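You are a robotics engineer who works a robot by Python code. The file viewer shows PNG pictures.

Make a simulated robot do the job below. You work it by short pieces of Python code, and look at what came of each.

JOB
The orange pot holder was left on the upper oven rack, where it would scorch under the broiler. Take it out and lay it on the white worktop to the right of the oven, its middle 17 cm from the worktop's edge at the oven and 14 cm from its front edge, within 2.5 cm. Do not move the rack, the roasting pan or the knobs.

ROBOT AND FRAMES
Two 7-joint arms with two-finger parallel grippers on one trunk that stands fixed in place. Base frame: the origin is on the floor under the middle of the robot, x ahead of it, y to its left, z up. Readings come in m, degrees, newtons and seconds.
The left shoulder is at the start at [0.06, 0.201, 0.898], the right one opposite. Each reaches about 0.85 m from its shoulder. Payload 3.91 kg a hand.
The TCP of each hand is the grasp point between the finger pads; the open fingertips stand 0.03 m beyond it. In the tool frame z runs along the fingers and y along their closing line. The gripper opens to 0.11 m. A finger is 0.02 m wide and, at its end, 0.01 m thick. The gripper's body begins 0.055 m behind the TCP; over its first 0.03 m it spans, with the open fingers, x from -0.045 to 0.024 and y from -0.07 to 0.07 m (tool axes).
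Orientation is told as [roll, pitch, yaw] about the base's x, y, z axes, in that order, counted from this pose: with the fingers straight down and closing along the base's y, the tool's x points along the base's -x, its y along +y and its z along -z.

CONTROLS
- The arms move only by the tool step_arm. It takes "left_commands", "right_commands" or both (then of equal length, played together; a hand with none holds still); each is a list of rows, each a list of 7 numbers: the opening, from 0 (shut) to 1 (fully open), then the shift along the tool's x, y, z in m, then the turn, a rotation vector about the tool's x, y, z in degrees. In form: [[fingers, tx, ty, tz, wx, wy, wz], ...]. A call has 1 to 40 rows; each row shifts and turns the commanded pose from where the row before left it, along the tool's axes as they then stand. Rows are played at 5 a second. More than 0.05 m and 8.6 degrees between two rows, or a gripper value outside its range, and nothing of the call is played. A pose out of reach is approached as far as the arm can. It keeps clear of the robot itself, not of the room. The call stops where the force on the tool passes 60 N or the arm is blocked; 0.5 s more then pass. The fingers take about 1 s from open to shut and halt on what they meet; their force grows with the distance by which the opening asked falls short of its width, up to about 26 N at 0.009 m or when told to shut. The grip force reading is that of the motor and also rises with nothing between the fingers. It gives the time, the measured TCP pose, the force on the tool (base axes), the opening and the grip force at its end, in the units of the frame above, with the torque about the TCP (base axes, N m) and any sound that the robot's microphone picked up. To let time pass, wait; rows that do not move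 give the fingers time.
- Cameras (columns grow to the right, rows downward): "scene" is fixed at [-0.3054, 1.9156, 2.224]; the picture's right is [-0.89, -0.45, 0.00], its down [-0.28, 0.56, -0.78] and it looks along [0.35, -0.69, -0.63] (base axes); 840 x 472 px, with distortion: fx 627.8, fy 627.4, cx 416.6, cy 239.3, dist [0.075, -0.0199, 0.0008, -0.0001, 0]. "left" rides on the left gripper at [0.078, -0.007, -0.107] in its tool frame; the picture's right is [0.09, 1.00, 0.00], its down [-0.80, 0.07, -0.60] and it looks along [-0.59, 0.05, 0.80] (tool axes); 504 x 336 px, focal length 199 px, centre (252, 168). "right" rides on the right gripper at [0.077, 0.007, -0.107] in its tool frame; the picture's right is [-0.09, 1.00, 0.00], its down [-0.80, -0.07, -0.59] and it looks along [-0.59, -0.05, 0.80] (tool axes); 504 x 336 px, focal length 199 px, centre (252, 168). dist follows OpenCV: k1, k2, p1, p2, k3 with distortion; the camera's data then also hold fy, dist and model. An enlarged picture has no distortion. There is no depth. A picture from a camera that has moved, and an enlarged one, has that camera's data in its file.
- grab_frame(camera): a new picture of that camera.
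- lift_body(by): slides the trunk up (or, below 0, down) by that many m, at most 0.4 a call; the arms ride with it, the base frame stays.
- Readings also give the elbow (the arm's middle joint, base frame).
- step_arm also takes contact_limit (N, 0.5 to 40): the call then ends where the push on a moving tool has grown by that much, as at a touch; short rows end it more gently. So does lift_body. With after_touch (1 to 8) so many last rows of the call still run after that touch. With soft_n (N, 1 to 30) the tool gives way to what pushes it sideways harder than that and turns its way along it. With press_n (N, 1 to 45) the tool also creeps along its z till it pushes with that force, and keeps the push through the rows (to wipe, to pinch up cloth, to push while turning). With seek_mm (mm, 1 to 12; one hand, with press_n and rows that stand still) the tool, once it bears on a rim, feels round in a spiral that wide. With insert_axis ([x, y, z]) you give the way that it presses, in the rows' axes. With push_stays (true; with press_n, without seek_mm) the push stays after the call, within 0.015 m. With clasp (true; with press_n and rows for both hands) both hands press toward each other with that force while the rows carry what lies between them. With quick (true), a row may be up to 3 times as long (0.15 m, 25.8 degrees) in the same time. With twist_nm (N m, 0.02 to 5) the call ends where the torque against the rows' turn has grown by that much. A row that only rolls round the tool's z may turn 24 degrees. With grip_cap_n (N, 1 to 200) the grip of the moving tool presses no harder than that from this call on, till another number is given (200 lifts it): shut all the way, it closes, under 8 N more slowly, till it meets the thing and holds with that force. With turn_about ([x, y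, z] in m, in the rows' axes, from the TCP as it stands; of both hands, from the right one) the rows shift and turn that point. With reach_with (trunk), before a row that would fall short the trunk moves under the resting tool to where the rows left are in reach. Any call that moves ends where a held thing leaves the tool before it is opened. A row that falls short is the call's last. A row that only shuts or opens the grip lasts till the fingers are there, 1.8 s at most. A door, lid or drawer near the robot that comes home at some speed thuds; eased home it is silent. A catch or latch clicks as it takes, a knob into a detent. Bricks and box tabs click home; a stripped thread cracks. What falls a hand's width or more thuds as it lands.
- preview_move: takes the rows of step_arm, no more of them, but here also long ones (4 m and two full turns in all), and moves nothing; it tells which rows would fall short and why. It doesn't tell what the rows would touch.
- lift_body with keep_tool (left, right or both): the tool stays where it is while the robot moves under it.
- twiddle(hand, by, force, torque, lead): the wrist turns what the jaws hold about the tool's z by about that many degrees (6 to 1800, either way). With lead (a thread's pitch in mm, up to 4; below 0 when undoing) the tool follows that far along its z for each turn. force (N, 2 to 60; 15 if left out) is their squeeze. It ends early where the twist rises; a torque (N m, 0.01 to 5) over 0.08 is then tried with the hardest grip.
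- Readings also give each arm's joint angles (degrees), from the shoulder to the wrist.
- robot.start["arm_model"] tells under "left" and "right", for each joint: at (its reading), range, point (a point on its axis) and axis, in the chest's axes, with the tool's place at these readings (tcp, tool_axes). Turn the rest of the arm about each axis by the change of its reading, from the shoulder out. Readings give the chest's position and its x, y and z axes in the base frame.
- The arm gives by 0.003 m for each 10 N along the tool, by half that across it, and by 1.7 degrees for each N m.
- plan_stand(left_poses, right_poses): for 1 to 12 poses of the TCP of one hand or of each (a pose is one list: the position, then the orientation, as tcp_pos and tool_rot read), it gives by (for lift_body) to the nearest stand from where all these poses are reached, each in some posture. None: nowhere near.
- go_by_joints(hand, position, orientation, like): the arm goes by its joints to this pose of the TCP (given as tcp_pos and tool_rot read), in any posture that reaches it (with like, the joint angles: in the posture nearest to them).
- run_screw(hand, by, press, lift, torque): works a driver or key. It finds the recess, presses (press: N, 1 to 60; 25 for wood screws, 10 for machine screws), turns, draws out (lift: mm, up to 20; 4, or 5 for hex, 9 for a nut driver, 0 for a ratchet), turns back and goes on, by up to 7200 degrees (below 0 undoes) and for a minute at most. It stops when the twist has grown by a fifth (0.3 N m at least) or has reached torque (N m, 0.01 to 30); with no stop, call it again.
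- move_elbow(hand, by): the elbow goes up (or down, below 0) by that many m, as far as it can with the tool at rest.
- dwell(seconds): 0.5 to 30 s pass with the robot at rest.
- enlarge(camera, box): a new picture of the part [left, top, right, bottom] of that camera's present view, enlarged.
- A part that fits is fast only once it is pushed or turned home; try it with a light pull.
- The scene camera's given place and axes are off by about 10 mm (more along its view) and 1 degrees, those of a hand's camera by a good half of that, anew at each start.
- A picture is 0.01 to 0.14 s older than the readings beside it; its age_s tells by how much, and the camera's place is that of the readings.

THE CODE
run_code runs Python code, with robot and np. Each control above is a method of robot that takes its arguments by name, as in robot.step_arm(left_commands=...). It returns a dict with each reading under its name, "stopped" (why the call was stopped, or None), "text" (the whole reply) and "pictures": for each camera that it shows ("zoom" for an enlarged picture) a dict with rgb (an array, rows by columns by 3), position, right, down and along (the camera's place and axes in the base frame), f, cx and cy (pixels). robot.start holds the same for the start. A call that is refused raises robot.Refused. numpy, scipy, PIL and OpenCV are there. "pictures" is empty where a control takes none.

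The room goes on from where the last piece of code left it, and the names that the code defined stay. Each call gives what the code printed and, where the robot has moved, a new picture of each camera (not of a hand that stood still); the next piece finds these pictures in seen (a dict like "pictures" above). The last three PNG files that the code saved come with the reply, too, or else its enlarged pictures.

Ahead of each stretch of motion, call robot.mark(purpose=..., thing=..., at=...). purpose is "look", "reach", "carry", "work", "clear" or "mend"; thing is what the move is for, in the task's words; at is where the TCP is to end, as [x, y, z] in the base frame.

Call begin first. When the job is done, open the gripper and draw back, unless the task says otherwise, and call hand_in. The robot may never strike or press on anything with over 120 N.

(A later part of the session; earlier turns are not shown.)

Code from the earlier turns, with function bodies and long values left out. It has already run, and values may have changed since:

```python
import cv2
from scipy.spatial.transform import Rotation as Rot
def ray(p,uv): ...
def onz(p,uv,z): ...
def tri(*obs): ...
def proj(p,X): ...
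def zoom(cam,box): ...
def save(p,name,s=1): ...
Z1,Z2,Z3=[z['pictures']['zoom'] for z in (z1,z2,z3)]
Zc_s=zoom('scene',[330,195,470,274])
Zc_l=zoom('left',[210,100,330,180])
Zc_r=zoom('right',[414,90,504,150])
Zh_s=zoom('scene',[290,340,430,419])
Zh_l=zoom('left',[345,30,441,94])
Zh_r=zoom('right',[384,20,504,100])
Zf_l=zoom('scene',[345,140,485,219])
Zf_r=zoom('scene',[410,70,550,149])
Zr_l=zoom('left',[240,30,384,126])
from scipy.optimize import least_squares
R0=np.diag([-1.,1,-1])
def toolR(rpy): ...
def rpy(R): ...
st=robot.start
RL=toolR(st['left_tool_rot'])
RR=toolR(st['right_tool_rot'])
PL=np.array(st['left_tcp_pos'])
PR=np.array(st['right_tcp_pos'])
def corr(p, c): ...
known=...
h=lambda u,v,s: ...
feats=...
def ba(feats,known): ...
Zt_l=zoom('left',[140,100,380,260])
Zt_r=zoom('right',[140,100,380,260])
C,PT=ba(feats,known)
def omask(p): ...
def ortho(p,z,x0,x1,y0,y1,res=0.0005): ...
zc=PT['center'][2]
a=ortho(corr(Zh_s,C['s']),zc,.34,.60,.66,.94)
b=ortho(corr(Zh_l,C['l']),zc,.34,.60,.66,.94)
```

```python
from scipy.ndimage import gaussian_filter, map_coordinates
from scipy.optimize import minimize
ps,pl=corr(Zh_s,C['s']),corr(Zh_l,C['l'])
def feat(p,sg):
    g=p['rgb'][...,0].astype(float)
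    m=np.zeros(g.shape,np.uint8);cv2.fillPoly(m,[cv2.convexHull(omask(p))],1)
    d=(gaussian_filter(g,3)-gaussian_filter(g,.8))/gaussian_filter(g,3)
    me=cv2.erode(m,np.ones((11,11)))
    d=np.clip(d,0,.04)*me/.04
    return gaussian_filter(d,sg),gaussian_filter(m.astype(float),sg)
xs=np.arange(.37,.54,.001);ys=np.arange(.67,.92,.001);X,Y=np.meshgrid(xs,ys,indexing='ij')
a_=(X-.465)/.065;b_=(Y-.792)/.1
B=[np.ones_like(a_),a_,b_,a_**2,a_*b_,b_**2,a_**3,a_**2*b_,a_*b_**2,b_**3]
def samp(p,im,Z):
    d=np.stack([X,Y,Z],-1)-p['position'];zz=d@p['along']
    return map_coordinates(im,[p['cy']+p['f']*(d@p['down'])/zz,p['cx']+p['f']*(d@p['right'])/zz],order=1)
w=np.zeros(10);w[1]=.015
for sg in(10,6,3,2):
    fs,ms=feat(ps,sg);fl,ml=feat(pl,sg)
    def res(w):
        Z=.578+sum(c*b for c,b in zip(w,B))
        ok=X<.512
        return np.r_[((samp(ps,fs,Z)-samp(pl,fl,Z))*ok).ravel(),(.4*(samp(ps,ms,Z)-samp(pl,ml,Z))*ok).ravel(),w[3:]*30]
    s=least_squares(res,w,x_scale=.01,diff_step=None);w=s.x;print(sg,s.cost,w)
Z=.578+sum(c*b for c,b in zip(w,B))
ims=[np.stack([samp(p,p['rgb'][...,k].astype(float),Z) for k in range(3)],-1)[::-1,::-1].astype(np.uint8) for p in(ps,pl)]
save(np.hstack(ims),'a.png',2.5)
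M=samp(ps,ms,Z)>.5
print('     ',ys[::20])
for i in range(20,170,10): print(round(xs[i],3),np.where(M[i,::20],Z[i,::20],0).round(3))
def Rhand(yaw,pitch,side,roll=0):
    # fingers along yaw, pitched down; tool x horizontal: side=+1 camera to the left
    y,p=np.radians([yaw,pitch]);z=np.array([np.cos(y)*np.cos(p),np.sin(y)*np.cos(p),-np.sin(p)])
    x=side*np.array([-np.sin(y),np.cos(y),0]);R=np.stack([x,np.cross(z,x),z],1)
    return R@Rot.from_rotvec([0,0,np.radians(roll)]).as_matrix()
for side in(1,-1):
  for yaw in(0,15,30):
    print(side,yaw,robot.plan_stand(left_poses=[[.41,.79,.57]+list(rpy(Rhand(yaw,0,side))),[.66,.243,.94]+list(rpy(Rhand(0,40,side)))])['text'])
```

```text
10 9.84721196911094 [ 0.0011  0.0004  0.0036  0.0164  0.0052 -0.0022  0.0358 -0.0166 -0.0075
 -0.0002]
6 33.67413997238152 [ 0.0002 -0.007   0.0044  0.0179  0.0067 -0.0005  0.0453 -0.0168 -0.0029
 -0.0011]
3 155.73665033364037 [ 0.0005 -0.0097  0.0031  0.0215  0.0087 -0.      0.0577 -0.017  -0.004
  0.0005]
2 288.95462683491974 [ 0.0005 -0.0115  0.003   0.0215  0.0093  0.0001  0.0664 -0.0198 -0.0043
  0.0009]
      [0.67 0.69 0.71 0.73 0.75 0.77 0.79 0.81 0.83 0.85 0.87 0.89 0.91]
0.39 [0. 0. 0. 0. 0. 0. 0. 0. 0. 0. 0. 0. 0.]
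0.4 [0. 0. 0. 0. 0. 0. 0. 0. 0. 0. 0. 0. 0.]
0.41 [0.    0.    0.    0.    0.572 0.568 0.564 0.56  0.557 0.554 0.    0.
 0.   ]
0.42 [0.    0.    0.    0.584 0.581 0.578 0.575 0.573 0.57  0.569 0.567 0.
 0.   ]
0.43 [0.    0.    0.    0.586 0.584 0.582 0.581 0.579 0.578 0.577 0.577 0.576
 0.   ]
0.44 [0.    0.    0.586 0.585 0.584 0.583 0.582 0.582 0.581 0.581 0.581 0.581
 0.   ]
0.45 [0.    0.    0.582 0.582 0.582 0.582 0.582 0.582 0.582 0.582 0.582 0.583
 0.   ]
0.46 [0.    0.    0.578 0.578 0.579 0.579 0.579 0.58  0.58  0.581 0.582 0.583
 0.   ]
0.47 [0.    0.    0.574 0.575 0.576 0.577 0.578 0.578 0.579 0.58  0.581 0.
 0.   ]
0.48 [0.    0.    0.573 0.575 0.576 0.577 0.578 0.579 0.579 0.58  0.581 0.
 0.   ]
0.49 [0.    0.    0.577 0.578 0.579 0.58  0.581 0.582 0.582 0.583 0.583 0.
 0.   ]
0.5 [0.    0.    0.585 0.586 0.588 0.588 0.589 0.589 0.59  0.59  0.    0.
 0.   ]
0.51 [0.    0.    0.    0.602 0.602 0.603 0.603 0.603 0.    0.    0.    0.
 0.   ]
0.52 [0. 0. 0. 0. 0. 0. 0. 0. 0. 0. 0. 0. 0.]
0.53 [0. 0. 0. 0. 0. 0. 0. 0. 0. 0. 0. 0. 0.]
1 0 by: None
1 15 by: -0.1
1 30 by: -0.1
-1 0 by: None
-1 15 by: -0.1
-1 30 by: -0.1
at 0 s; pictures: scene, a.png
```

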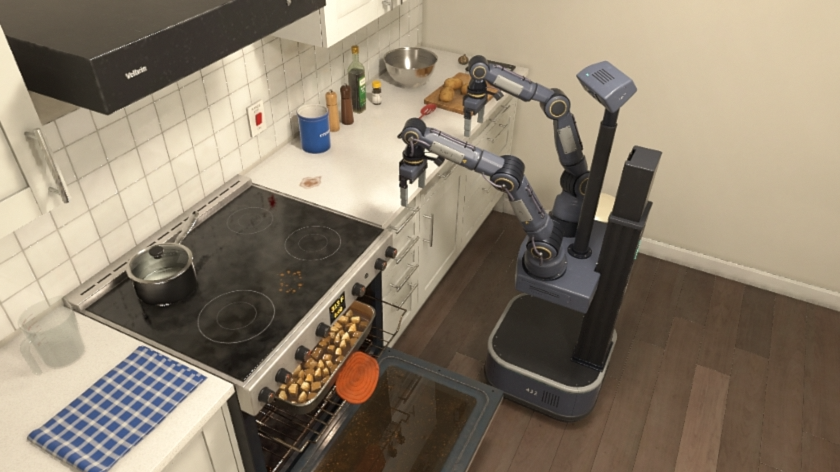

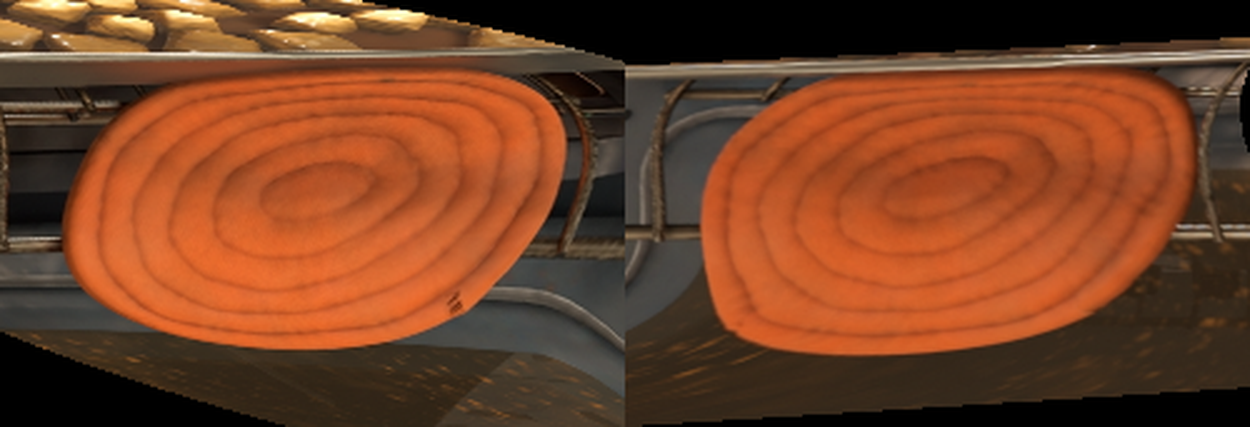

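```python
from scipy.spatial.transform import Slerp
from scipy.interpolate import CubicSpline
AM=st['arm_model']['left']
def fk(q,chest=np.array(st['chest position'])):
    T=np.eye(4);pts=[]
    for i in range(7):
        p=np.array(AM['point'][i]);pts.append(T[:3,:3]@p+T[:3,3]+chest)
        R=Rot.from_rotvec(np.radians(q[i]-AM['at'][i])*np.array(AM['axis'][i])).as_matrix()
        A=np.eye(4);A[:3,:3]=R;A[:3,3]=p-R@p;T=T@A
    return T[:3,:3]@AM['tcp']+T[:3,3]+chest,T[:3,:3]@np.array(AM['tool_axes']).T,np.array(pts)
def torows(P0,R0_,poses):
    rows=[];P,R=np.array(P0),R0_
    for p,r,g in poses:
        rows.append([float(g)]+[float(v) for v in R.T@(p-P)]+[float(v) for v in Rot.from_matrix(R.T@r).as_rotvec(degrees=True)]);P,R=np.array(p),r
    return rows
def bez(ctrl,t):
    c=[np.array(x,float) for x in ctrl]
    while len(c)>1: c=[a*(1-t)+b*t for a,b in zip(c,c[1:])]
    return c[0]
def ease(n,ramp=.25):
    t=(np.arange(n)+.5)/n;v=np.minimum(1,np.minimum(t,1-t)/ramp+.1);s=np.cumsum(v);return np.minimum(s/s[-1],1)
def path(ctrl,Ra,Rb,g,n):
    sl=Slerp([0,1],Rot.from_matrix([Ra,Rb]))
    return [(bez(ctrl,t),sl(t).as_matrix(),g) for t in ease(n)]
def lim(rows):
    r=np.array(rows);return len(r),np.linalg.norm(r[:,1:4],axis=1).max().round(4),np.linalg.norm(r[:,4:],axis=1).max().round(2)
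def track(q,poses):
    q=np.array(q,float);lo,hi=np.array(AM['range']).T;out=[]
    for p,r,g in poses:
        q0=q.copy()
        def f(q):
            P,R,_=fk(q);return np.r_[(P-p)*1000,Rot.from_matrix(R.T@r).as_rotvec(degrees=True)*3,(q-q0)*.05]
        s=least_squares(f,np.clip(q,lo+.1,hi-.1),bounds=(lo,hi));q=s.x;out.append((q,np.linalg.norm(s.fun[:6]),fk(q)[2][3]))
    return out
for side in(1,-1):
  for yaw,pitch in((20,10),(25,12)):
    Rg=Rhand(yaw,pitch,side);tip=np.array([.433,.778,.578]);G=tip-.03*Rg[:,2];PRE=G-.08*Rg[:,2]
    poses=path([PL,[.36,.55,1.0],[.31,.70,.75],PRE],RL,Rg,1,24)+path([PRE,G],Rg,Rg,1,6)
    rows=torows(PL,RL,poses)
    print(side,yaw,pitch,lim(rows),robot.preview_move(left_commands=rows)['text'])
    for o in track(st['left_joint angles'],poses)[2::3]: print(o[0].round(0),round(o[1],1),o[2])
```

```text
1 20 10 (30, np.float64(0.0358), np.float64(5.34)) every row is in reach
[  8.  16.  -4.  54. -22. 102. -21.] 0.0 [0.1525 0.3245 1.1987]
[ 14.   5.  -7.  75. -25.  78. -33.] 0.0 [0.0892 0.3233 1.2117]
[ 22.  -0. -14.  95. -24.  46. -50.] 0.0 [0.0571 0.3159 1.2158]
[  44.    5.  -11.  106.   12.   13. -101.] 0.3 [0.0814 0.3364 1.2069]
[ 114.   35.   62.  105.    8.   -7. -135.] 0.0 [-0.0195  0.4633  1.0959]
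[ 119.   71.   75.   93.  -18.   -4. -152.] 0.0 [-0.0962  0.5009  0.9046]
[ 116.  101.   95.   75.  -36.   18. -172.] 0.1 [-0.0875  0.458   0.735 ]
[ 108.  118.  121.   66.  -63.   36. -172.] 0.2 [-0.0323  0.4136  0.6516]
[ 100.  118.  129.   59.  -68.   37. -172.] 1.8 [0.0102 0.4234 0.6481]
[  90.  118.  140.   51.  -78.   40. -172.] 4.9 [0.0617 0.4274 0.6468]
1 25 12 (30, np.float64(0.0355), np.float64(5.12)) every row is in reach
[  8.  16.  -4.  54. -22. 102. -21.] 0.0 [0.1535 0.3245 1.1984]
[ 14.   6.  -7.  75. -26.  79. -32.] 0.0 [0.0921 0.3237 1.2113]
[ 22.   0. -14.  94. -26.  48. -47.] 0.0 [0.0603 0.3171 1.2154]
[ 40.   5. -14. 105.  -4.  14. -84.] 0.2 [0.0832 0.3347 1.2075]
[ 104.   28.   49.  107.   -9.  -10. -108.] 0.0 [0.02   0.4474 1.126 ]
[ 114.   59.   61.   96.  -39.  -15. -117.] 0.0 [-0.056   0.51    0.9716]
[112.  77.  62.  81. -94. -20. -84.] 0.1 [-0.065   0.5134  0.8644]
[ 108.   80.   56.   73. -103.  -29.  -77.] 0.0 [-0.0447  0.5184  0.8464]
[ 102.   81.   55.   65. -104.  -29.  -74.] 0.0 [-0.0076  0.5261  0.8338]
[  94.   83.   53.   56. -106.  -29.  -68.] 0.0 [0.0343 0.5296 0.8221]
-1 20 10 (30, np.float64(0.0358), np.float64(6.68)) every row is in reach
[ 11.  17.  -4.  52. -15. 103. -15.] 0.0 [0.1543 0.3293 1.1961]
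[ 23.   8. -10.  68.  -0.  85. -19.] 0.0 [0.1043 0.3337 1.2057]
[ 38.   8. -17.  80.  22.  69. -32.] 0.0 [0.0972 0.3434 1.2023]
[ 54.  17. -18.  85.  50.  63. -49.] 0.0 [0.1191 0.3885 1.173 ]
[ 68.  32. -14.  84.  74.  64. -61.] 0.0 [0.1282 0.4553 1.1101]
[ 77.  49.  -8.  77.  92.  65. -66.] 0.0 [0.1187 0.5094 1.0234]
[ 81.  62.  -2.  69. 105.  66. -66.] 0.0 [0.1075 0.5327 0.9435]
[ 82.  68.   1.  66. 110.  66. -66.] 0.0 [0.1043 0.536  0.911 ]
[ 79.  71.   2.  58. 110.  62. -63.] 0.0 [0.1234 0.5331 0.8924]
[ 75.  76.   2.  49. 110.  57. -59.] 0.0 [0.1433 0.5275 0.8692]
-1 25 12 (30, np.float64(0.0355), np.float64(6.82)) every row is in reach
[ 11.  17.  -4.  52. -15. 103. -15.] 0.0 [0.1538 0.3291 1.1964]
[ 23.   8. -10.  68.  -1.  84. -17.] 0.0 [0.1022 0.3325 1.2065]
[ 37.   7. -17.  81.  21.  67. -30.] 0.0 [0.0933 0.3397 1.2044]
[ 52.  16. -19.  88.  50.  59. -48.] 0.0 [0.1161 0.3813 1.1783]
[ 66.  30. -15.  88.  76.  59. -62.] 0.0 [0.1286 0.4467 1.1198]
[ 75.  46.  -8.  83.  97.  61. -69.] 0.0 [0.1237 0.5023 1.0376]
[ 79.  59.  -2.  76. 112.  63. -71.] 0.0 [0.116  0.5283 0.9617]
[ 80.  65.   0.  73. 118.  63. -72.] 0.0 [0.114  0.5332 0.9309]
[ 77.  68.   1.  65. 118.  58. -69.] 0.0 [0.1318 0.5312 0.9114]
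[ 74.  73.   1.  56. 118.  54. -65.] 0.0 [0.1502 0.5267 0.8876]
at 0 s; pictures: scene
```

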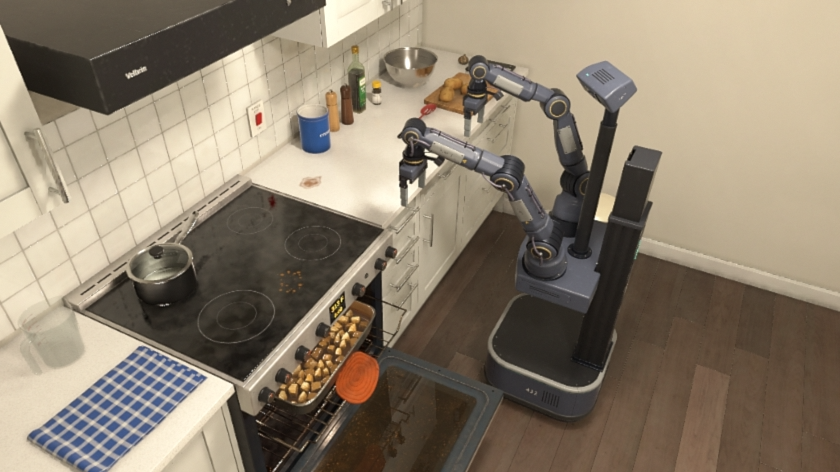

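```python
Rg=Rhand(20,8,-1);tip=np.array([.433,.778,.578]);G=tip-.03*Rg[:,2];PRE=G-.075*Rg[:,2]
appr=path([PL,[.37,.55,1.0],[.31,.72,.72],PRE],RL,Rg,1,22)
for yaw in(0,-15):
    Rp=Rhand(yaw,35,-1)
    poses=appr+path([PRE,G],Rg,Rg,1,5)+path([G,[.28,.70,.65],[.33,.55,1.2],[.72,.245,1.08]],Rg,Rp,0,30)+path([[.72,.245,1.08],[.655,.245,.94]],Rp,Rp,0,6)
    sub=poses[2::3]
    print(yaw,robot.preview_move(left_commands=torows(PL,RL,sub))['text'])
    for o,p in zip(track(st['left_joint angles'],poses)[2::3],sub): print(p[0],o[0].round(0),round(o[1],1),o[2])
print(lim(torows(PL,RL,appr)))
```

```text
0 every row is in reach
[0.4483 0.4314 1.072 ] [ 12.  16.  -4.  53. -14. 101. -15.] 0.0 [0.151  0.3305 1.1966]
[0.4097 0.4994 1.0099] [ 26.   8. -11.  70.   4.  81. -21.] 0.0 [0.1026 0.3358 1.205 ]
[0.3738 0.5737 0.921 ] [ 44.  12. -17.  81.  31.  66. -38.] 0.0 [0.1082 0.3586 1.1931]
[0.3476 0.6406 0.8221] [ 62.  25. -15.  84.  61.  63. -56.] 0.0 [0.1277 0.425  1.1419]
[0.3326 0.6948 0.7236] [ 74.  43.  -9.  78.  83.  65. -65.] 0.0 [0.1217 0.4946 1.0538]
[0.3301 0.7306 0.6377] [ 81.  60.  -1.  69.  99.  66. -67.] 0.0 [0.1049 0.5312 0.9555]
[0.3345 0.7417 0.5968] [ 83.  69.   3.  64. 107.  66. -67.] 0.0 [0.0985 0.5369 0.9035]
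[0.3615 0.752  0.5887] [ 81.  72.   4.  58. 109.  63. -65.] 0.0 [0.1122 0.5349 0.8857]
[0.4051 0.7678 0.5822] [ 77.  77.   4.  48. 108.  58. -60.] 0.0 [0.1367 0.5282 0.8603]
[0.3917 0.7598 0.5918] [ 78.  73.   4.  54. 108.  59. -61.] 0.0 [0.1294 0.5315 0.8811]
[0.3666 0.7383 0.6281] [ 79.  63.   3.  67. 107.  61. -64.] 0.0 [0.1161 0.532  0.9381]
[0.3467 0.7007 0.705 ] [ 80.  47.   2.  85. 104.  61. -64.] 0.0 [0.1046 0.5086 1.0311]
[0.3469 0.6532 0.8009] [ 77.  28.   1.  99.  99.  57. -58.] 0.0 [0.0955 0.4491 1.1248]
[0.3694 0.5954 0.9015] [ 71.   9.   3. 107.  90.  48. -42.] 0.0 [0.0767 0.3632 1.194 ]
[0.4162 0.5264 0.9933] [ 64.  -5.  11. 106.  72.  36. -14.] 0.0 [0.0476 0.2936 1.2228]
[0.4892 0.4453 1.0627] [65. -7. 34. 98. 37. 27. 31.] 0.1 [0.0423 0.2813 1.2258]
[0.589  0.3525 1.0958] [ 40.  10.  42.  82. -33.  33.  96.] 0.1 [0.1028 0.3499 1.1984]
[0.6774 0.2788 1.0908] [ 17.  27.  35.  65. -52.  43. 110.] 0.0 [0.2061 0.3464 1.1659]
[0.72  0.245 1.08 ] [  9.  36.  34.  55. -55.  47. 111.] 0.0 [0.2554 0.3252 1.1443]
[0.6875 0.245  1.01  ] [ 14.  30.  29.  75. -60.  33. 123.] 0.0 [0.2238 0.3388 1.1595]
[0.655 0.245 0.94 ] [ 12.  27.  19.  90. -75.  21. 143.] 0.0 [0.2101 0.3341 1.17  ]
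-15 every row is in reach
[0.4483 0.4314 1.072 ] [ 12.  16.  -4.  53. -14. 101. -15.] 0.0 [0.151  0.3305 1.1966]
[0.4097 0.4994 1.0099] [ 26.   8. -11.  70.   4.  81. -21.] 0.0 [0.1026 0.3358 1.205 ]
[0.3738 0.5737 0.921 ] [ 44.  12. -17.  81.  31.  66. -38.] 0.0 [0.1082 0.3586 1.1931]
[0.3476 0.6406 0.8221] [ 62.  25. -15.  84.  61.  63. -56.] 0.0 [0.1277 0.425  1.1419]
[0.3326 0.6948 0.7236] [ 74.  43.  -9.  78.  83.  65. -65.] 0.0 [0.1217 0.4946 1.0538]
[0.3301 0.7306 0.6377] [ 81.  60.  -1.  69.  99.  66. -67.] 0.0 [0.1049 0.5312 0.9555]
[0.3345 0.7417 0.5968] [ 83.  69.   3.  64. 107.  66. -67.] 0.0 [0.0985 0.5369 0.9035]
[0.3615 0.752  0.5887] [ 81.  72.   4.  58. 109.  63. -65.] 0.0 [0.1122 0.5349 0.8857]
[0.4051 0.7678 0.5822] [ 77.  77.   4.  48. 108.  58. -60.] 0.0 [0.1367 0.5282 0.8603]
[0.3917 0.7598 0.5918] [ 78.  73.   4.  53. 108.  60. -61.] 0.0 [0.1296 0.5314 0.8801]
[0.3666 0.7383 0.6281] [ 79.  64.   2.  66. 105.  62. -63.] 0.0 [0.1169 0.5322 0.9353]
[0.3467 0.7007 0.705 ] [ 79.  48.   0.  82. 100.  63. -62.] 0.0 [0.1065 0.5103 1.0264]
[0.3469 0.6532 0.8009] [ 76.  30.  -1.  95.  93.  61. -55.] 0.0 [0.0989 0.4546 1.1182]
[0.3694 0.5954 0.9015] [ 70.  12.   0. 102.  83.  55. -40.] 0.0 [0.0825 0.375  1.1869]
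[0.4162 0.5264 0.9933] [ 62.  -1.   7. 101.  67.  47. -16.] 0.0 [0.056  0.3107 1.2176]
[0.4892 0.4453 1.0627] [54. -3. 21. 93. 42. 39. 17.] 0.1 [0.0486 0.3025 1.2202]
[0.589  0.3525 1.0958] [32. 10. 26. 78.  1. 36. 59.] 0.1 [0.1078 0.3439 1.2006]
[0.6774 0.2788 1.0908] [ 13.  26.  20.  61. -16.  41.  74.] 0.0 [0.2024 0.3358 1.1733]
[0.72  0.245 1.08 ] [  7.  35.  19.  51. -19.  44.  76.] 0.0 [0.2505 0.3167 1.1521]
[0.6875 0.245  1.01  ] [ 12.  29.  18.  72. -18.  29.  77.] 0.0 [0.219  0.3344 1.1648]
[0.655 0.245 0.94 ] [ 16.  27.  18.  88. -18.  15.  76.] 0.0 [0.2061 0.3449 1.1667]
(22, np.float64(0.0411), np.float64(7.34))
at 0 s; pictures: scene
```

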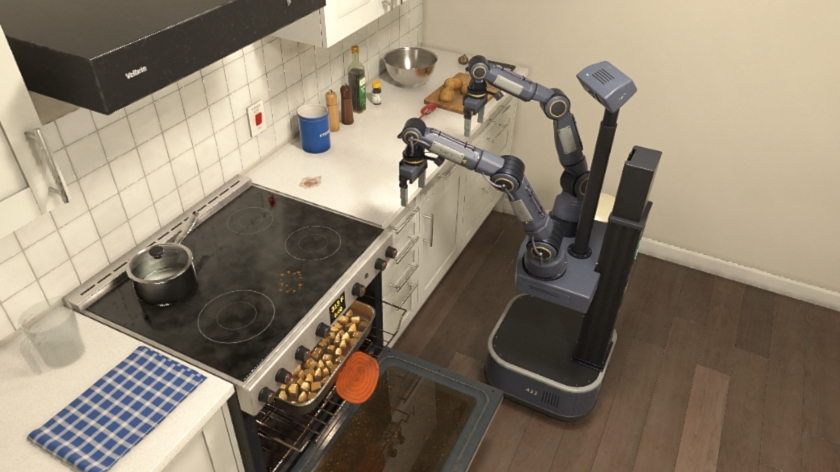

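```python
robot.mark(purpose='reach',thing='orange pot holder',at=[float(v) for v in G])
r=robot.step_arm(left_commands=torows(PL,RL,appr))
print(r['text']);print(PRE,rpy(Rg))
```

```text
t: 5.5
left_tcp_pos: [0.3353, 0.7435, 0.5938]
left_tool_rot: [-82.0, 0.0, 109.9]
left_force: [-0.2, -0.1, 1.1]
left_ft_torque: [-0.02, -0.01, 0.01]
left_grip_width: 0.11
left_grasp_force: 0.1
left_joint angles: [83.0, 69.5, 3.5, 64.1, 108.9, 66.4, -67.1]
left_elbow: [0.1005, 0.5387, 0.9039]
right_tcp_pos: [0.4446, -0.0332, 1.1333]
right_tool_rot: [-0.1, 0.1, 0.0]
right_force: [-0.1, 0.8, 0.5]
right_ft_torque: [-0.02, 0.01, -0.01]
right_grip_width: 0.1099
right_grasp_force: 0.0
right_joint angles: [-46.5, 34.7, -18.7, 41.6, -7.5, 115.2, 27.4]
right_elbow: [0.1935, -0.166, 1.2082]
left joints allow a turn about the tool's z of: [110.0, -240.0]
trunk travel left (down, up): [-0.342, 0.248]
chest position: [0.0015, 0.0015, 0.8974]
chest axes: [[1.0, 0.0, -0.0012], [0.0, 1.0, -0.0017], [0.0012, 0.0017, 1.0]]
[0.3353 0.7424 0.5926] [-82.   0. 110.]
at 6 s; pictures: scene, left
```

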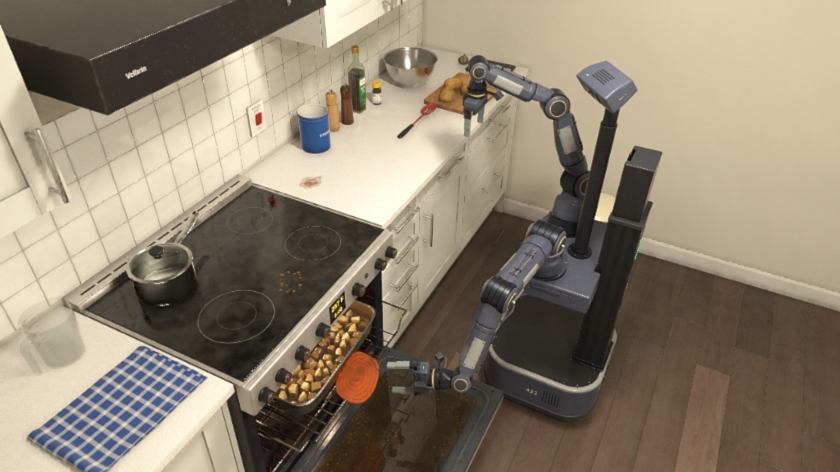

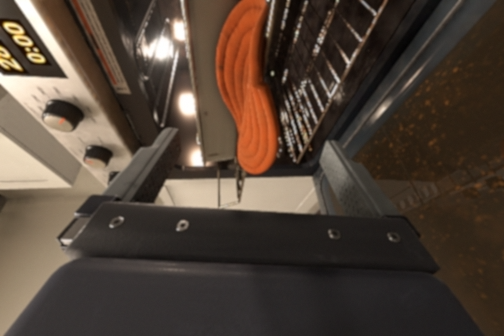

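```python
S1=dict(seen)
def pose(r): return np.array(r['left_tcp_pos']),toolR(r['left_tool_rot'])
P1,R1=pose(r)
Za=zoom('left',[110,0,410,200]);Zb=zoom('scene',[320,338,460,417])
def mark(p,pts,col=(0,255,0),s=2):
    im=cv2.resize(p['rgb'],None,fx=s,fy=s,interpolation=cv2.INTER_CUBIC)
    for n,X in pts.items():
        u=proj(p,X)*s;u=tuple(int(v) for v in u);cv2.circle(im,u,3,col,-1);cv2.putText(im,str(n),(u[0]+5,u[1]),0,.45,col)
    return im
pts={k:PT[k] for k in('center','stitch','w4','wl','w3')};pts['tip']=tip
pts['f1']=P1+R1@[0,-.06,.03];pts['f2']=P1+R1@[0,.06,.03];pts['rl']=np.array([.447,1.12,.616])
save(np.rot90(mark(corr(Za,C['l']),pts),-1).copy(),'a.png');save(mark(corr(Zb,C['s']),pts,s=1.5),'b.png')
Zw=zoom('scene',[230,110,480,250]);save(Zw,'c.png',1.5)
```

```text
at 6 s; pictures: a.png, b.png, c.png
```

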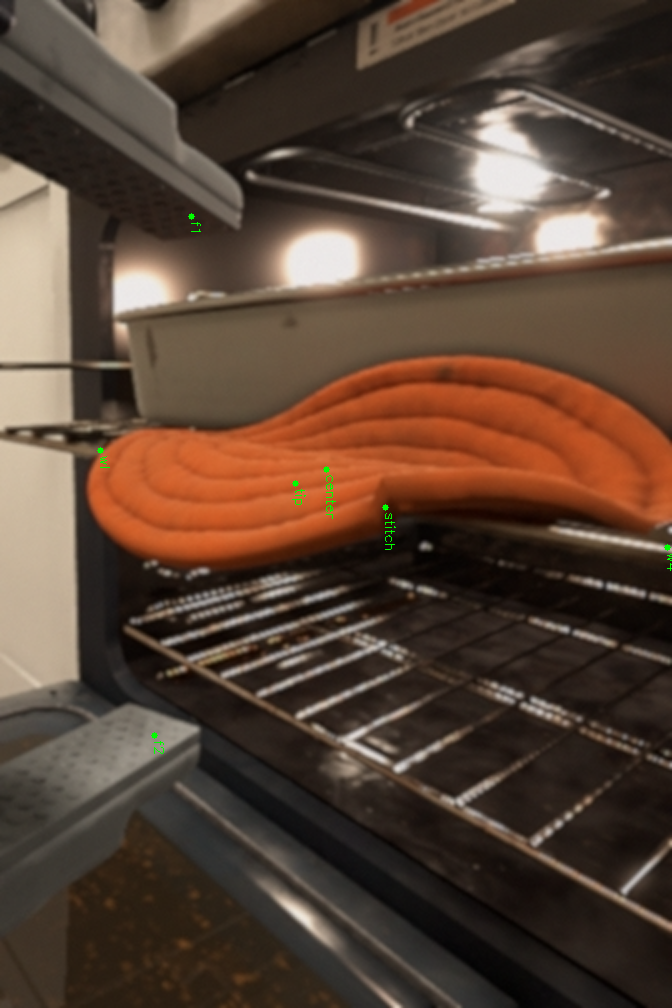

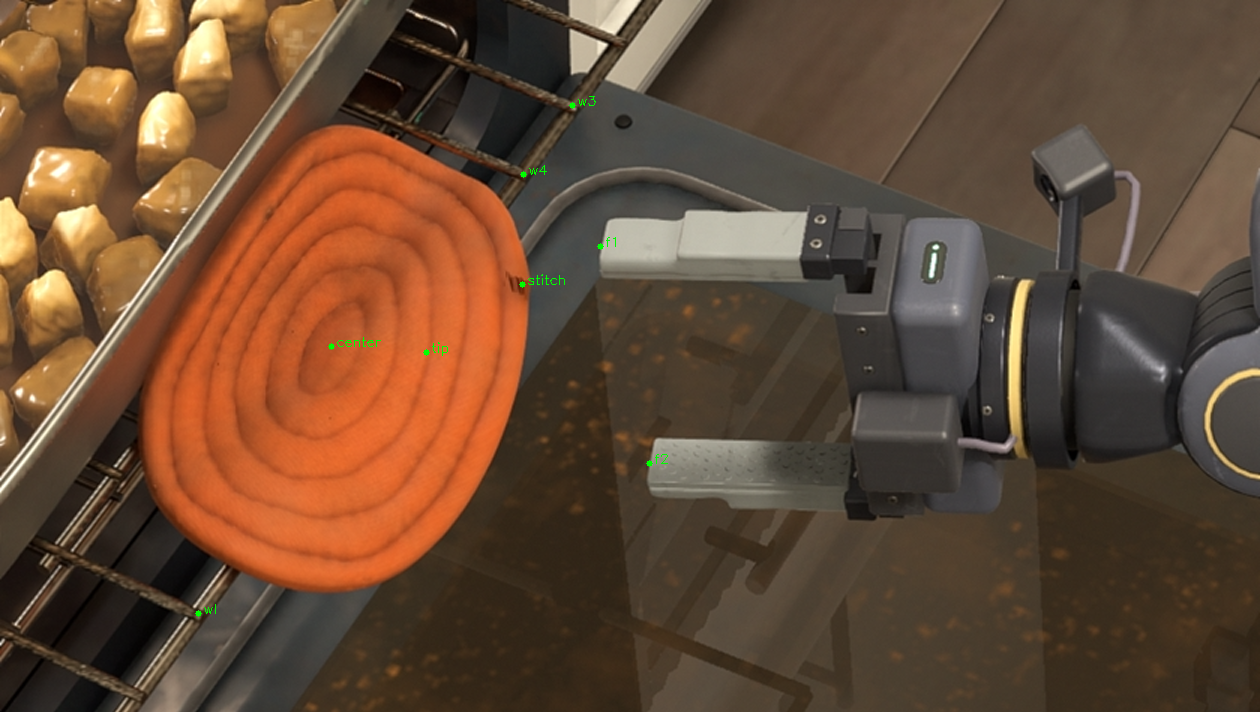

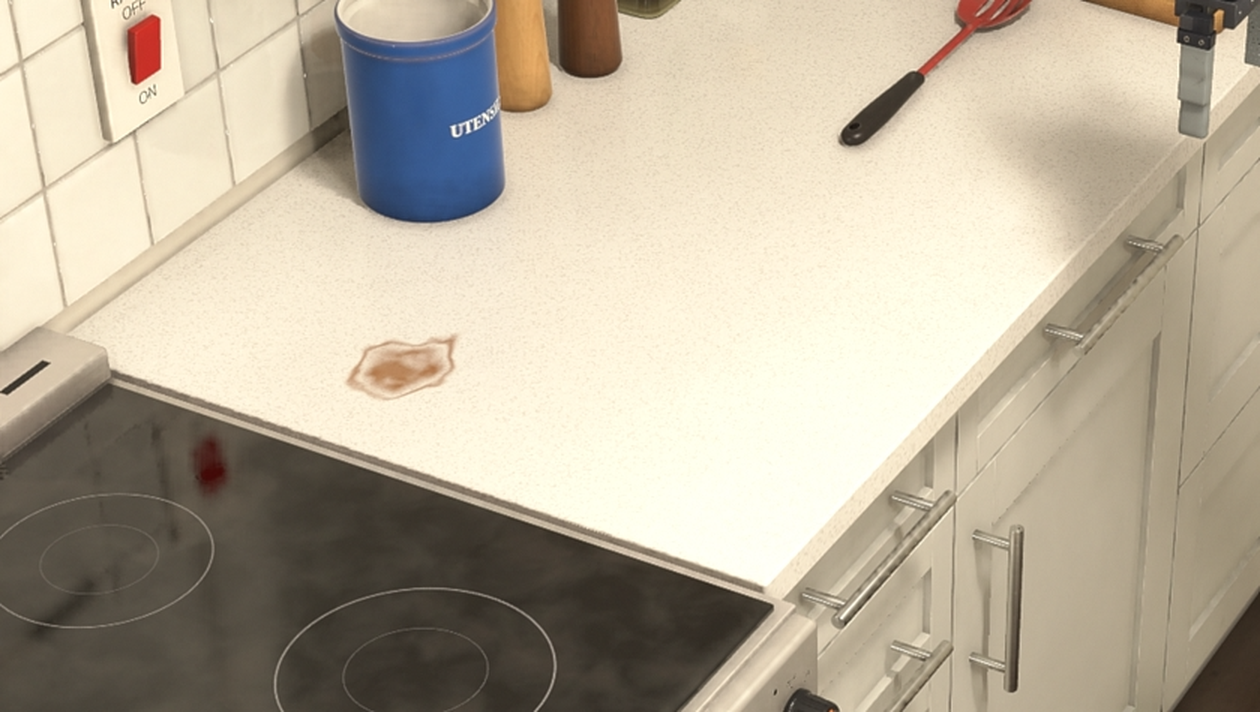

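```python
Zd=zoom('left',[200,0,320,80]);Ze=zoom('left',[170,60,350,180])
save(np.rot90(cv2.resize(Zd['rgb'],None,fx=2,fy=2,interpolation=cv2.INTER_CUBIC),-1).copy(),'a.png')
save(np.rot90(cv2.resize(Ze['rgb'],None,fx=2,fy=2,interpolation=cv2.INTER_CUBIC),-1).copy(),'b.png')
ro=lambda u,v:(v/2,(671-u)/2)
pa,pb=corr(Za,C['l']),corr(Zb,C['s'])
print('spot',tri((pa,ro(447,372)),(pb,h(268,213,1.5))))
print('stitch',tri((pa,ro(381,482)),(pb,h(516,284,1.5))))
pw=corr(Zw,C['s'])
for uv in[(765,586),(112,370),(440,477),(960,374),(1185,138),(848,142),(400,368)]: print(uv,onz(pw,h(*uv,1.5),.905))
```

```text
spot (array([0.5031, 0.7715, 0.6113]), [0.001, 0.001])
stitch (array([0.4183, 0.7383, 0.5847]), [0.0012, 0.0012])
(765, 586) [0.5803 0.4119 0.905 ]
(112, 370) [1.1397 0.4136 0.905 ]
(440, 477) [0.8478 0.4112 0.905 ]
(960, 374) [0.5827 0.1139 0.905 ]
(1185, 138) [ 0.5802 -0.2966  0.905 ]
(848, 142) [ 0.8244 -0.1533  0.905 ]
(400, 368) [0.9539 0.3085 0.905 ]
at 6 s; pictures: a.png, b.png
```

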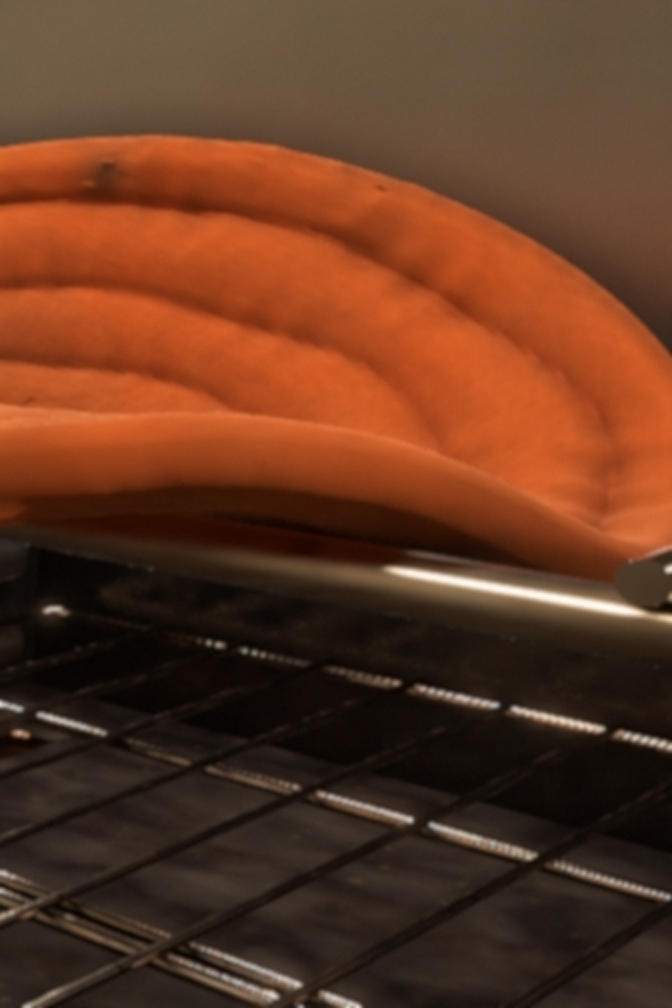

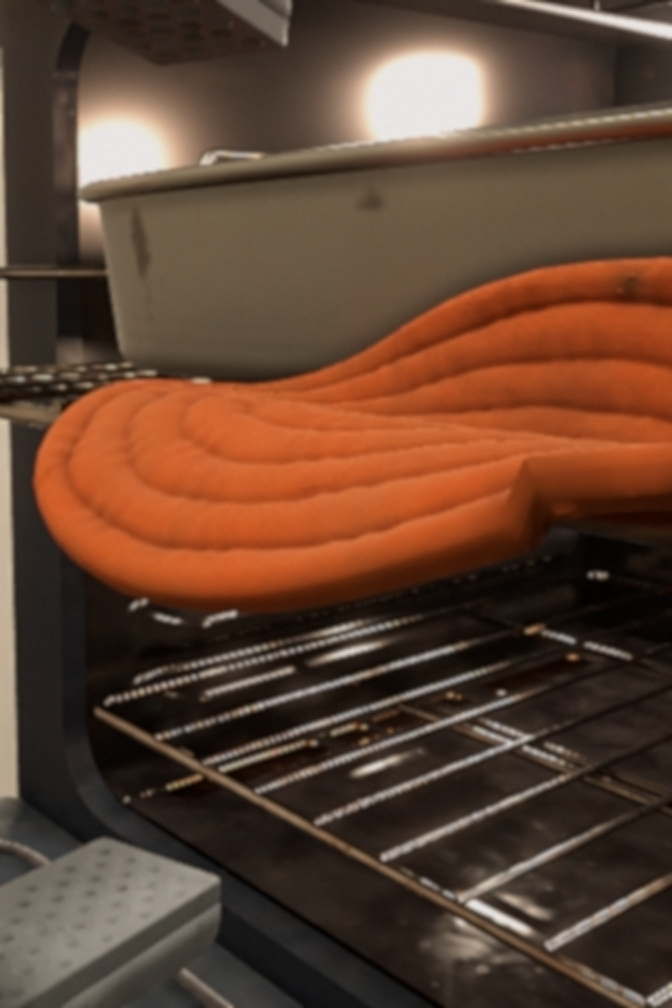

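```python
pd_,pe=corr(Zd,C['l']),corr(Ze,C['l'])
print('w4',tri((pd_,ro(640,583)),(pb,h(524,175,1.5))),tri((pd_,ro(640,583)),(pl,h(114,286,2))))
# mid-thickness edge curve in the hand view
edge=np.array([(36,470),(48,520),(80,560),(130,588),(200,598),(270,592),(350,572),(430,545),(490,518),(530,492)],float)
edge=np.array([edge[i]*(1-t)+edge[i+1]*t for i in range(len(edge)-1) for t in np.linspace(0,1,20)])
for uv in[(528,300),(524,350),(511,400),(492,450),(468,500),(430,550),(390,578),(340,591)]:
    best=min((tri((pb,h(*uv,1.5)),(pe,ro(*e))) for e in edge),key=lambda t:t[1][0]);print(uv,best)
```

```text
w4 (array([0.4444, 0.6873, 0.5775]), [0.0003, 0.0003]) (array([0.4445, 0.686 , 0.5774]), [0.0011, 0.0011])
(528, 300) (array([0.4126, 0.7391, 0.5779]), [0.0, 0.0])
(524, 350) (array([0.4059, 0.754 , 0.5692]), [0.0001, 0.0001])
(511, 400) (array([0.4019, 0.7708, 0.5616]), [0.0, 0.0])
(492, 450) (array([0.3991, 0.7898, 0.5558]), [0.0001, 0.0001])
(468, 500) (array([0.3957, 0.8126, 0.5547]), [0.0001, 0.0001])
(430, 550) (array([0.3955, 0.8409, 0.5612]), [0.0017, 0.0017])
(390, 578) (array([0.404 , 0.8552, 0.5573]), [0.0022, 0.0022])
(340, 591) (array([0.4147, 0.8695, 0.5567]), [0.0, 0.0])
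at 6 s; pictures: none, as the robot has not moved
```

```python
tip=np.array([.432,.783,.578]);G=tip-.03*Rg[:,2]
robot.mark(purpose='reach',thing='orange pot holder',at=[float(v) for v in G])
ps_=path([PRE,G],Rg,Rg,1,6)
ps_=[(p,R,g) for (p,R,_),g in zip(ps_,[1,1,.9,.8,.7,.6])]+[(G,Rg,g) for g in(.42,.26,.14,0,0,0)]
r=robot.step_arm(left_commands=torows(PRE,Rg,ps_))
print(r['text'],G)
Za=zoom('left',[110,0,410,200]);Zb=zoom('scene',[320,338,460,417])
save(np.rot90(cv2.resize(Za['rgb'],None,fx=2,fy=2,interpolation=cv2.INTER_CUBIC),-1).copy(),'a.png');save(Zb,'b.png',1.5)
```

```text
t: 9.7
left_tcp_pos: [0.4054, 0.7733, 0.5835]
left_tool_rot: [-82.2, 0.3, 109.9]
left_force: [-0.4, -0.2, 0.1]
left_mean force: [-0.25, 0.03, 0.01]
left_ft_torque: [0.0, -0.02, -0.01]
left_grip_width: 0.0019
left_grasp_force: 22.0
left_joint angles: [76.6, 76.9, 4.4, 46.8, 108.1, 58.3, -58.6]
left_elbow: [0.1384, 0.5311, 0.8615]
right_tcp_pos: [0.4446, -0.0331, 1.1332]
right_tool_rot: [-0.1, 0.1, -0.1]
right_force: [0.7, 1.0, 0.0]
right_mean force: [-0.01, 0.02, 0.2]
right_ft_torque: [0.0, -0.02, 0.01]
right_grip_width: 0.1099
right_grasp_force: 0.0
right_joint angles: [-46.5, 34.6, -18.7, 41.7, -7.5, 115.2, 27.5]
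right_elbow: [0.1935, -0.166, 1.2082]
left joints allow a turn about the tool's z of: [120.0, -230.0]
trunk travel left (down, up): [-0.342, 0.248]
chest position: [0.0017, 0.0015, 0.8974]
chest axes: [[1.0, 0.0, -0.0014], [0.0, 1.0, -0.0018], [0.0014, 0.0018, 1.0]] [0.4041 0.7728 0.5822]
at 10 s; pictures: scene, left, a.png, b.png
```

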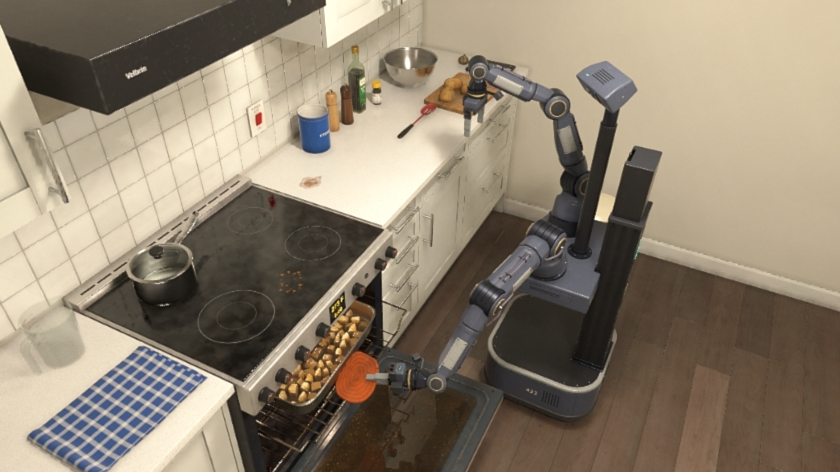

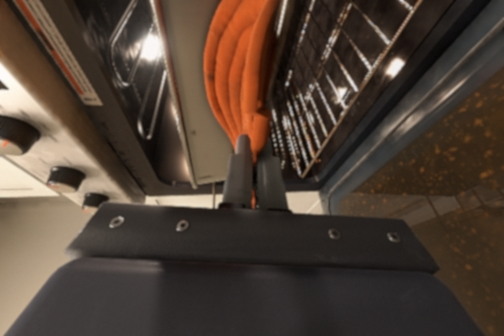

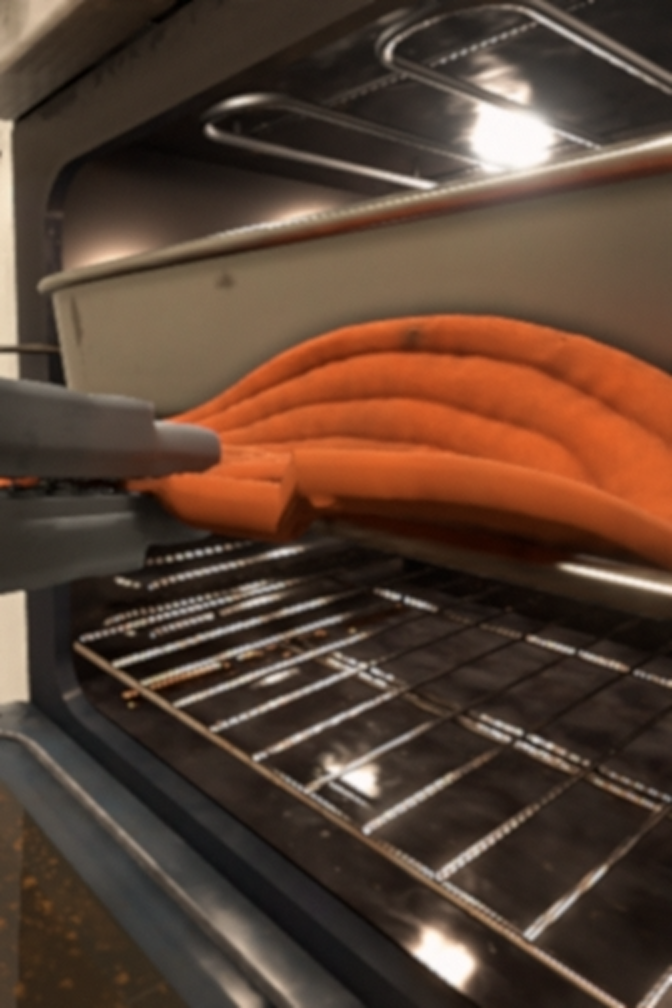

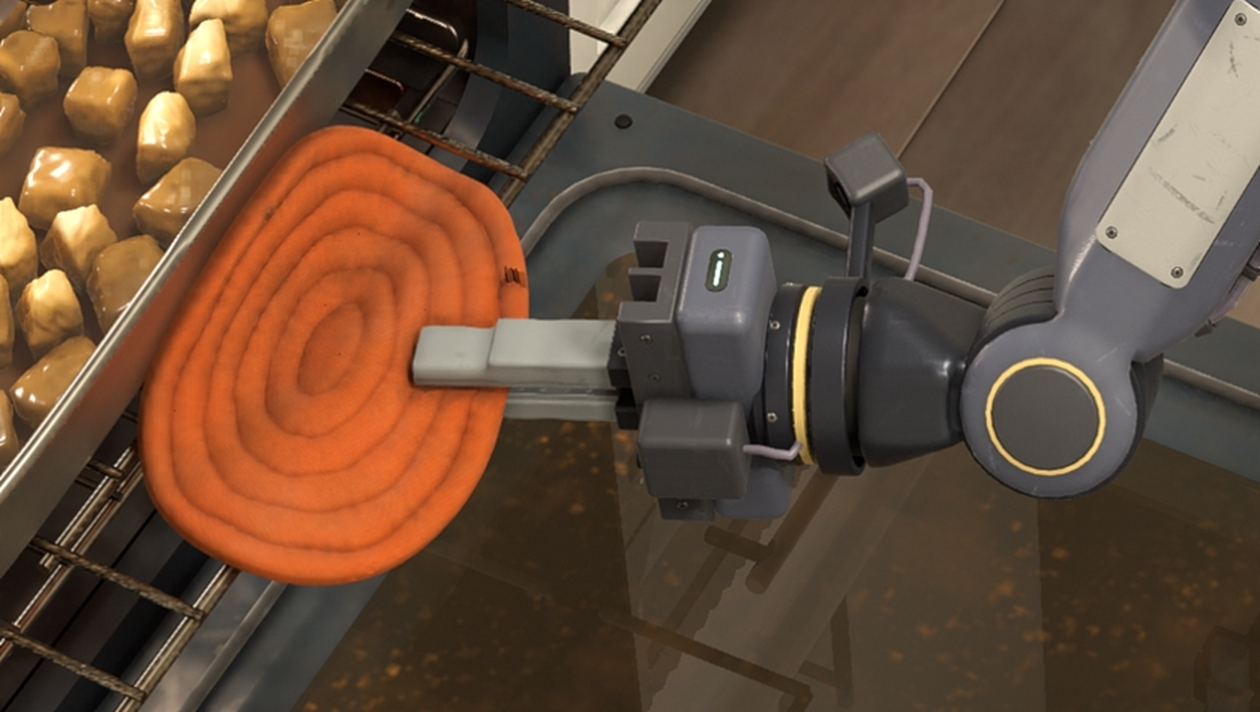

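```python
robot.mark(purpose='carry',thing='orange pot holder',at=[.655,.245,.94])
Q1=np.array([.315,.70,.74]);RQ1=Rhand(16,12,-1)
ps_=path([G,[.365,.758,.605],[.32,.735,.66],Q1],Rg,RQ1,0,13)
rows=torows(G,Rg,ps_);print(lim(rows))
r=robot.step_arm(left_commands=rows)
print(r['text'])
Za=zoom('left',[110,0,410,200]);Zb=zoom('scene',[300,290,480,410])
save(np.rot90(cv2.resize(Za['rgb'],None,fx=2,fy=2,interpolation=cv2.INTER_CUBIC),-1).copy(),'a.png');save(Zb,'b.png',1.5)
```

```text
(13, np.float64(0.0226), np.float64(0.55))
t: 12.7
left_tcp_pos: [0.3154, 0.6996, 0.7408]
left_tool_rot: [-78.1, 0.0, 106.1]
left_force: [0.3, 0.1, -0.9]
left_ft_torque: [0.01, 0.01, 0.02]
left_grip_width: 0.0019
left_grasp_force: 22.8
left_joint angles: [82.6, 41.8, 0.5, 89.9, 104.0, 66.0, -62.8]
left_elbow: [0.0901, 0.4969, 1.0588]
right_tcp_pos: [0.4446, -0.0331, 1.1332]
right_tool_rot: [-0.1, 0.1, 0.0]
right_force: [0.2, -0.4, 0.9]
right_ft_torque: [-0.01, 0.01, 0.04]
right_grip_width: 0.1099
right_grasp_force: 0.0
right_joint angles: [-46.5, 34.7, -18.7, 41.7, -7.5, 115.1, 27.5]
right_elbow: [0.1935, -0.166, 1.2082]
left joints allow a turn about the tool's z of: [110.0, -230.0]
trunk travel left (down, up): [-0.342, 0.248]
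chest position: [0.0015, 0.0014, 0.8977]
chest axes: [[1.0, 0.0, -0.0012], [0.0, 1.0, -0.0016], [0.0012, 0.0016, 1.0]]
at 13 s; pictures: scene, left, a.png, b.png
```

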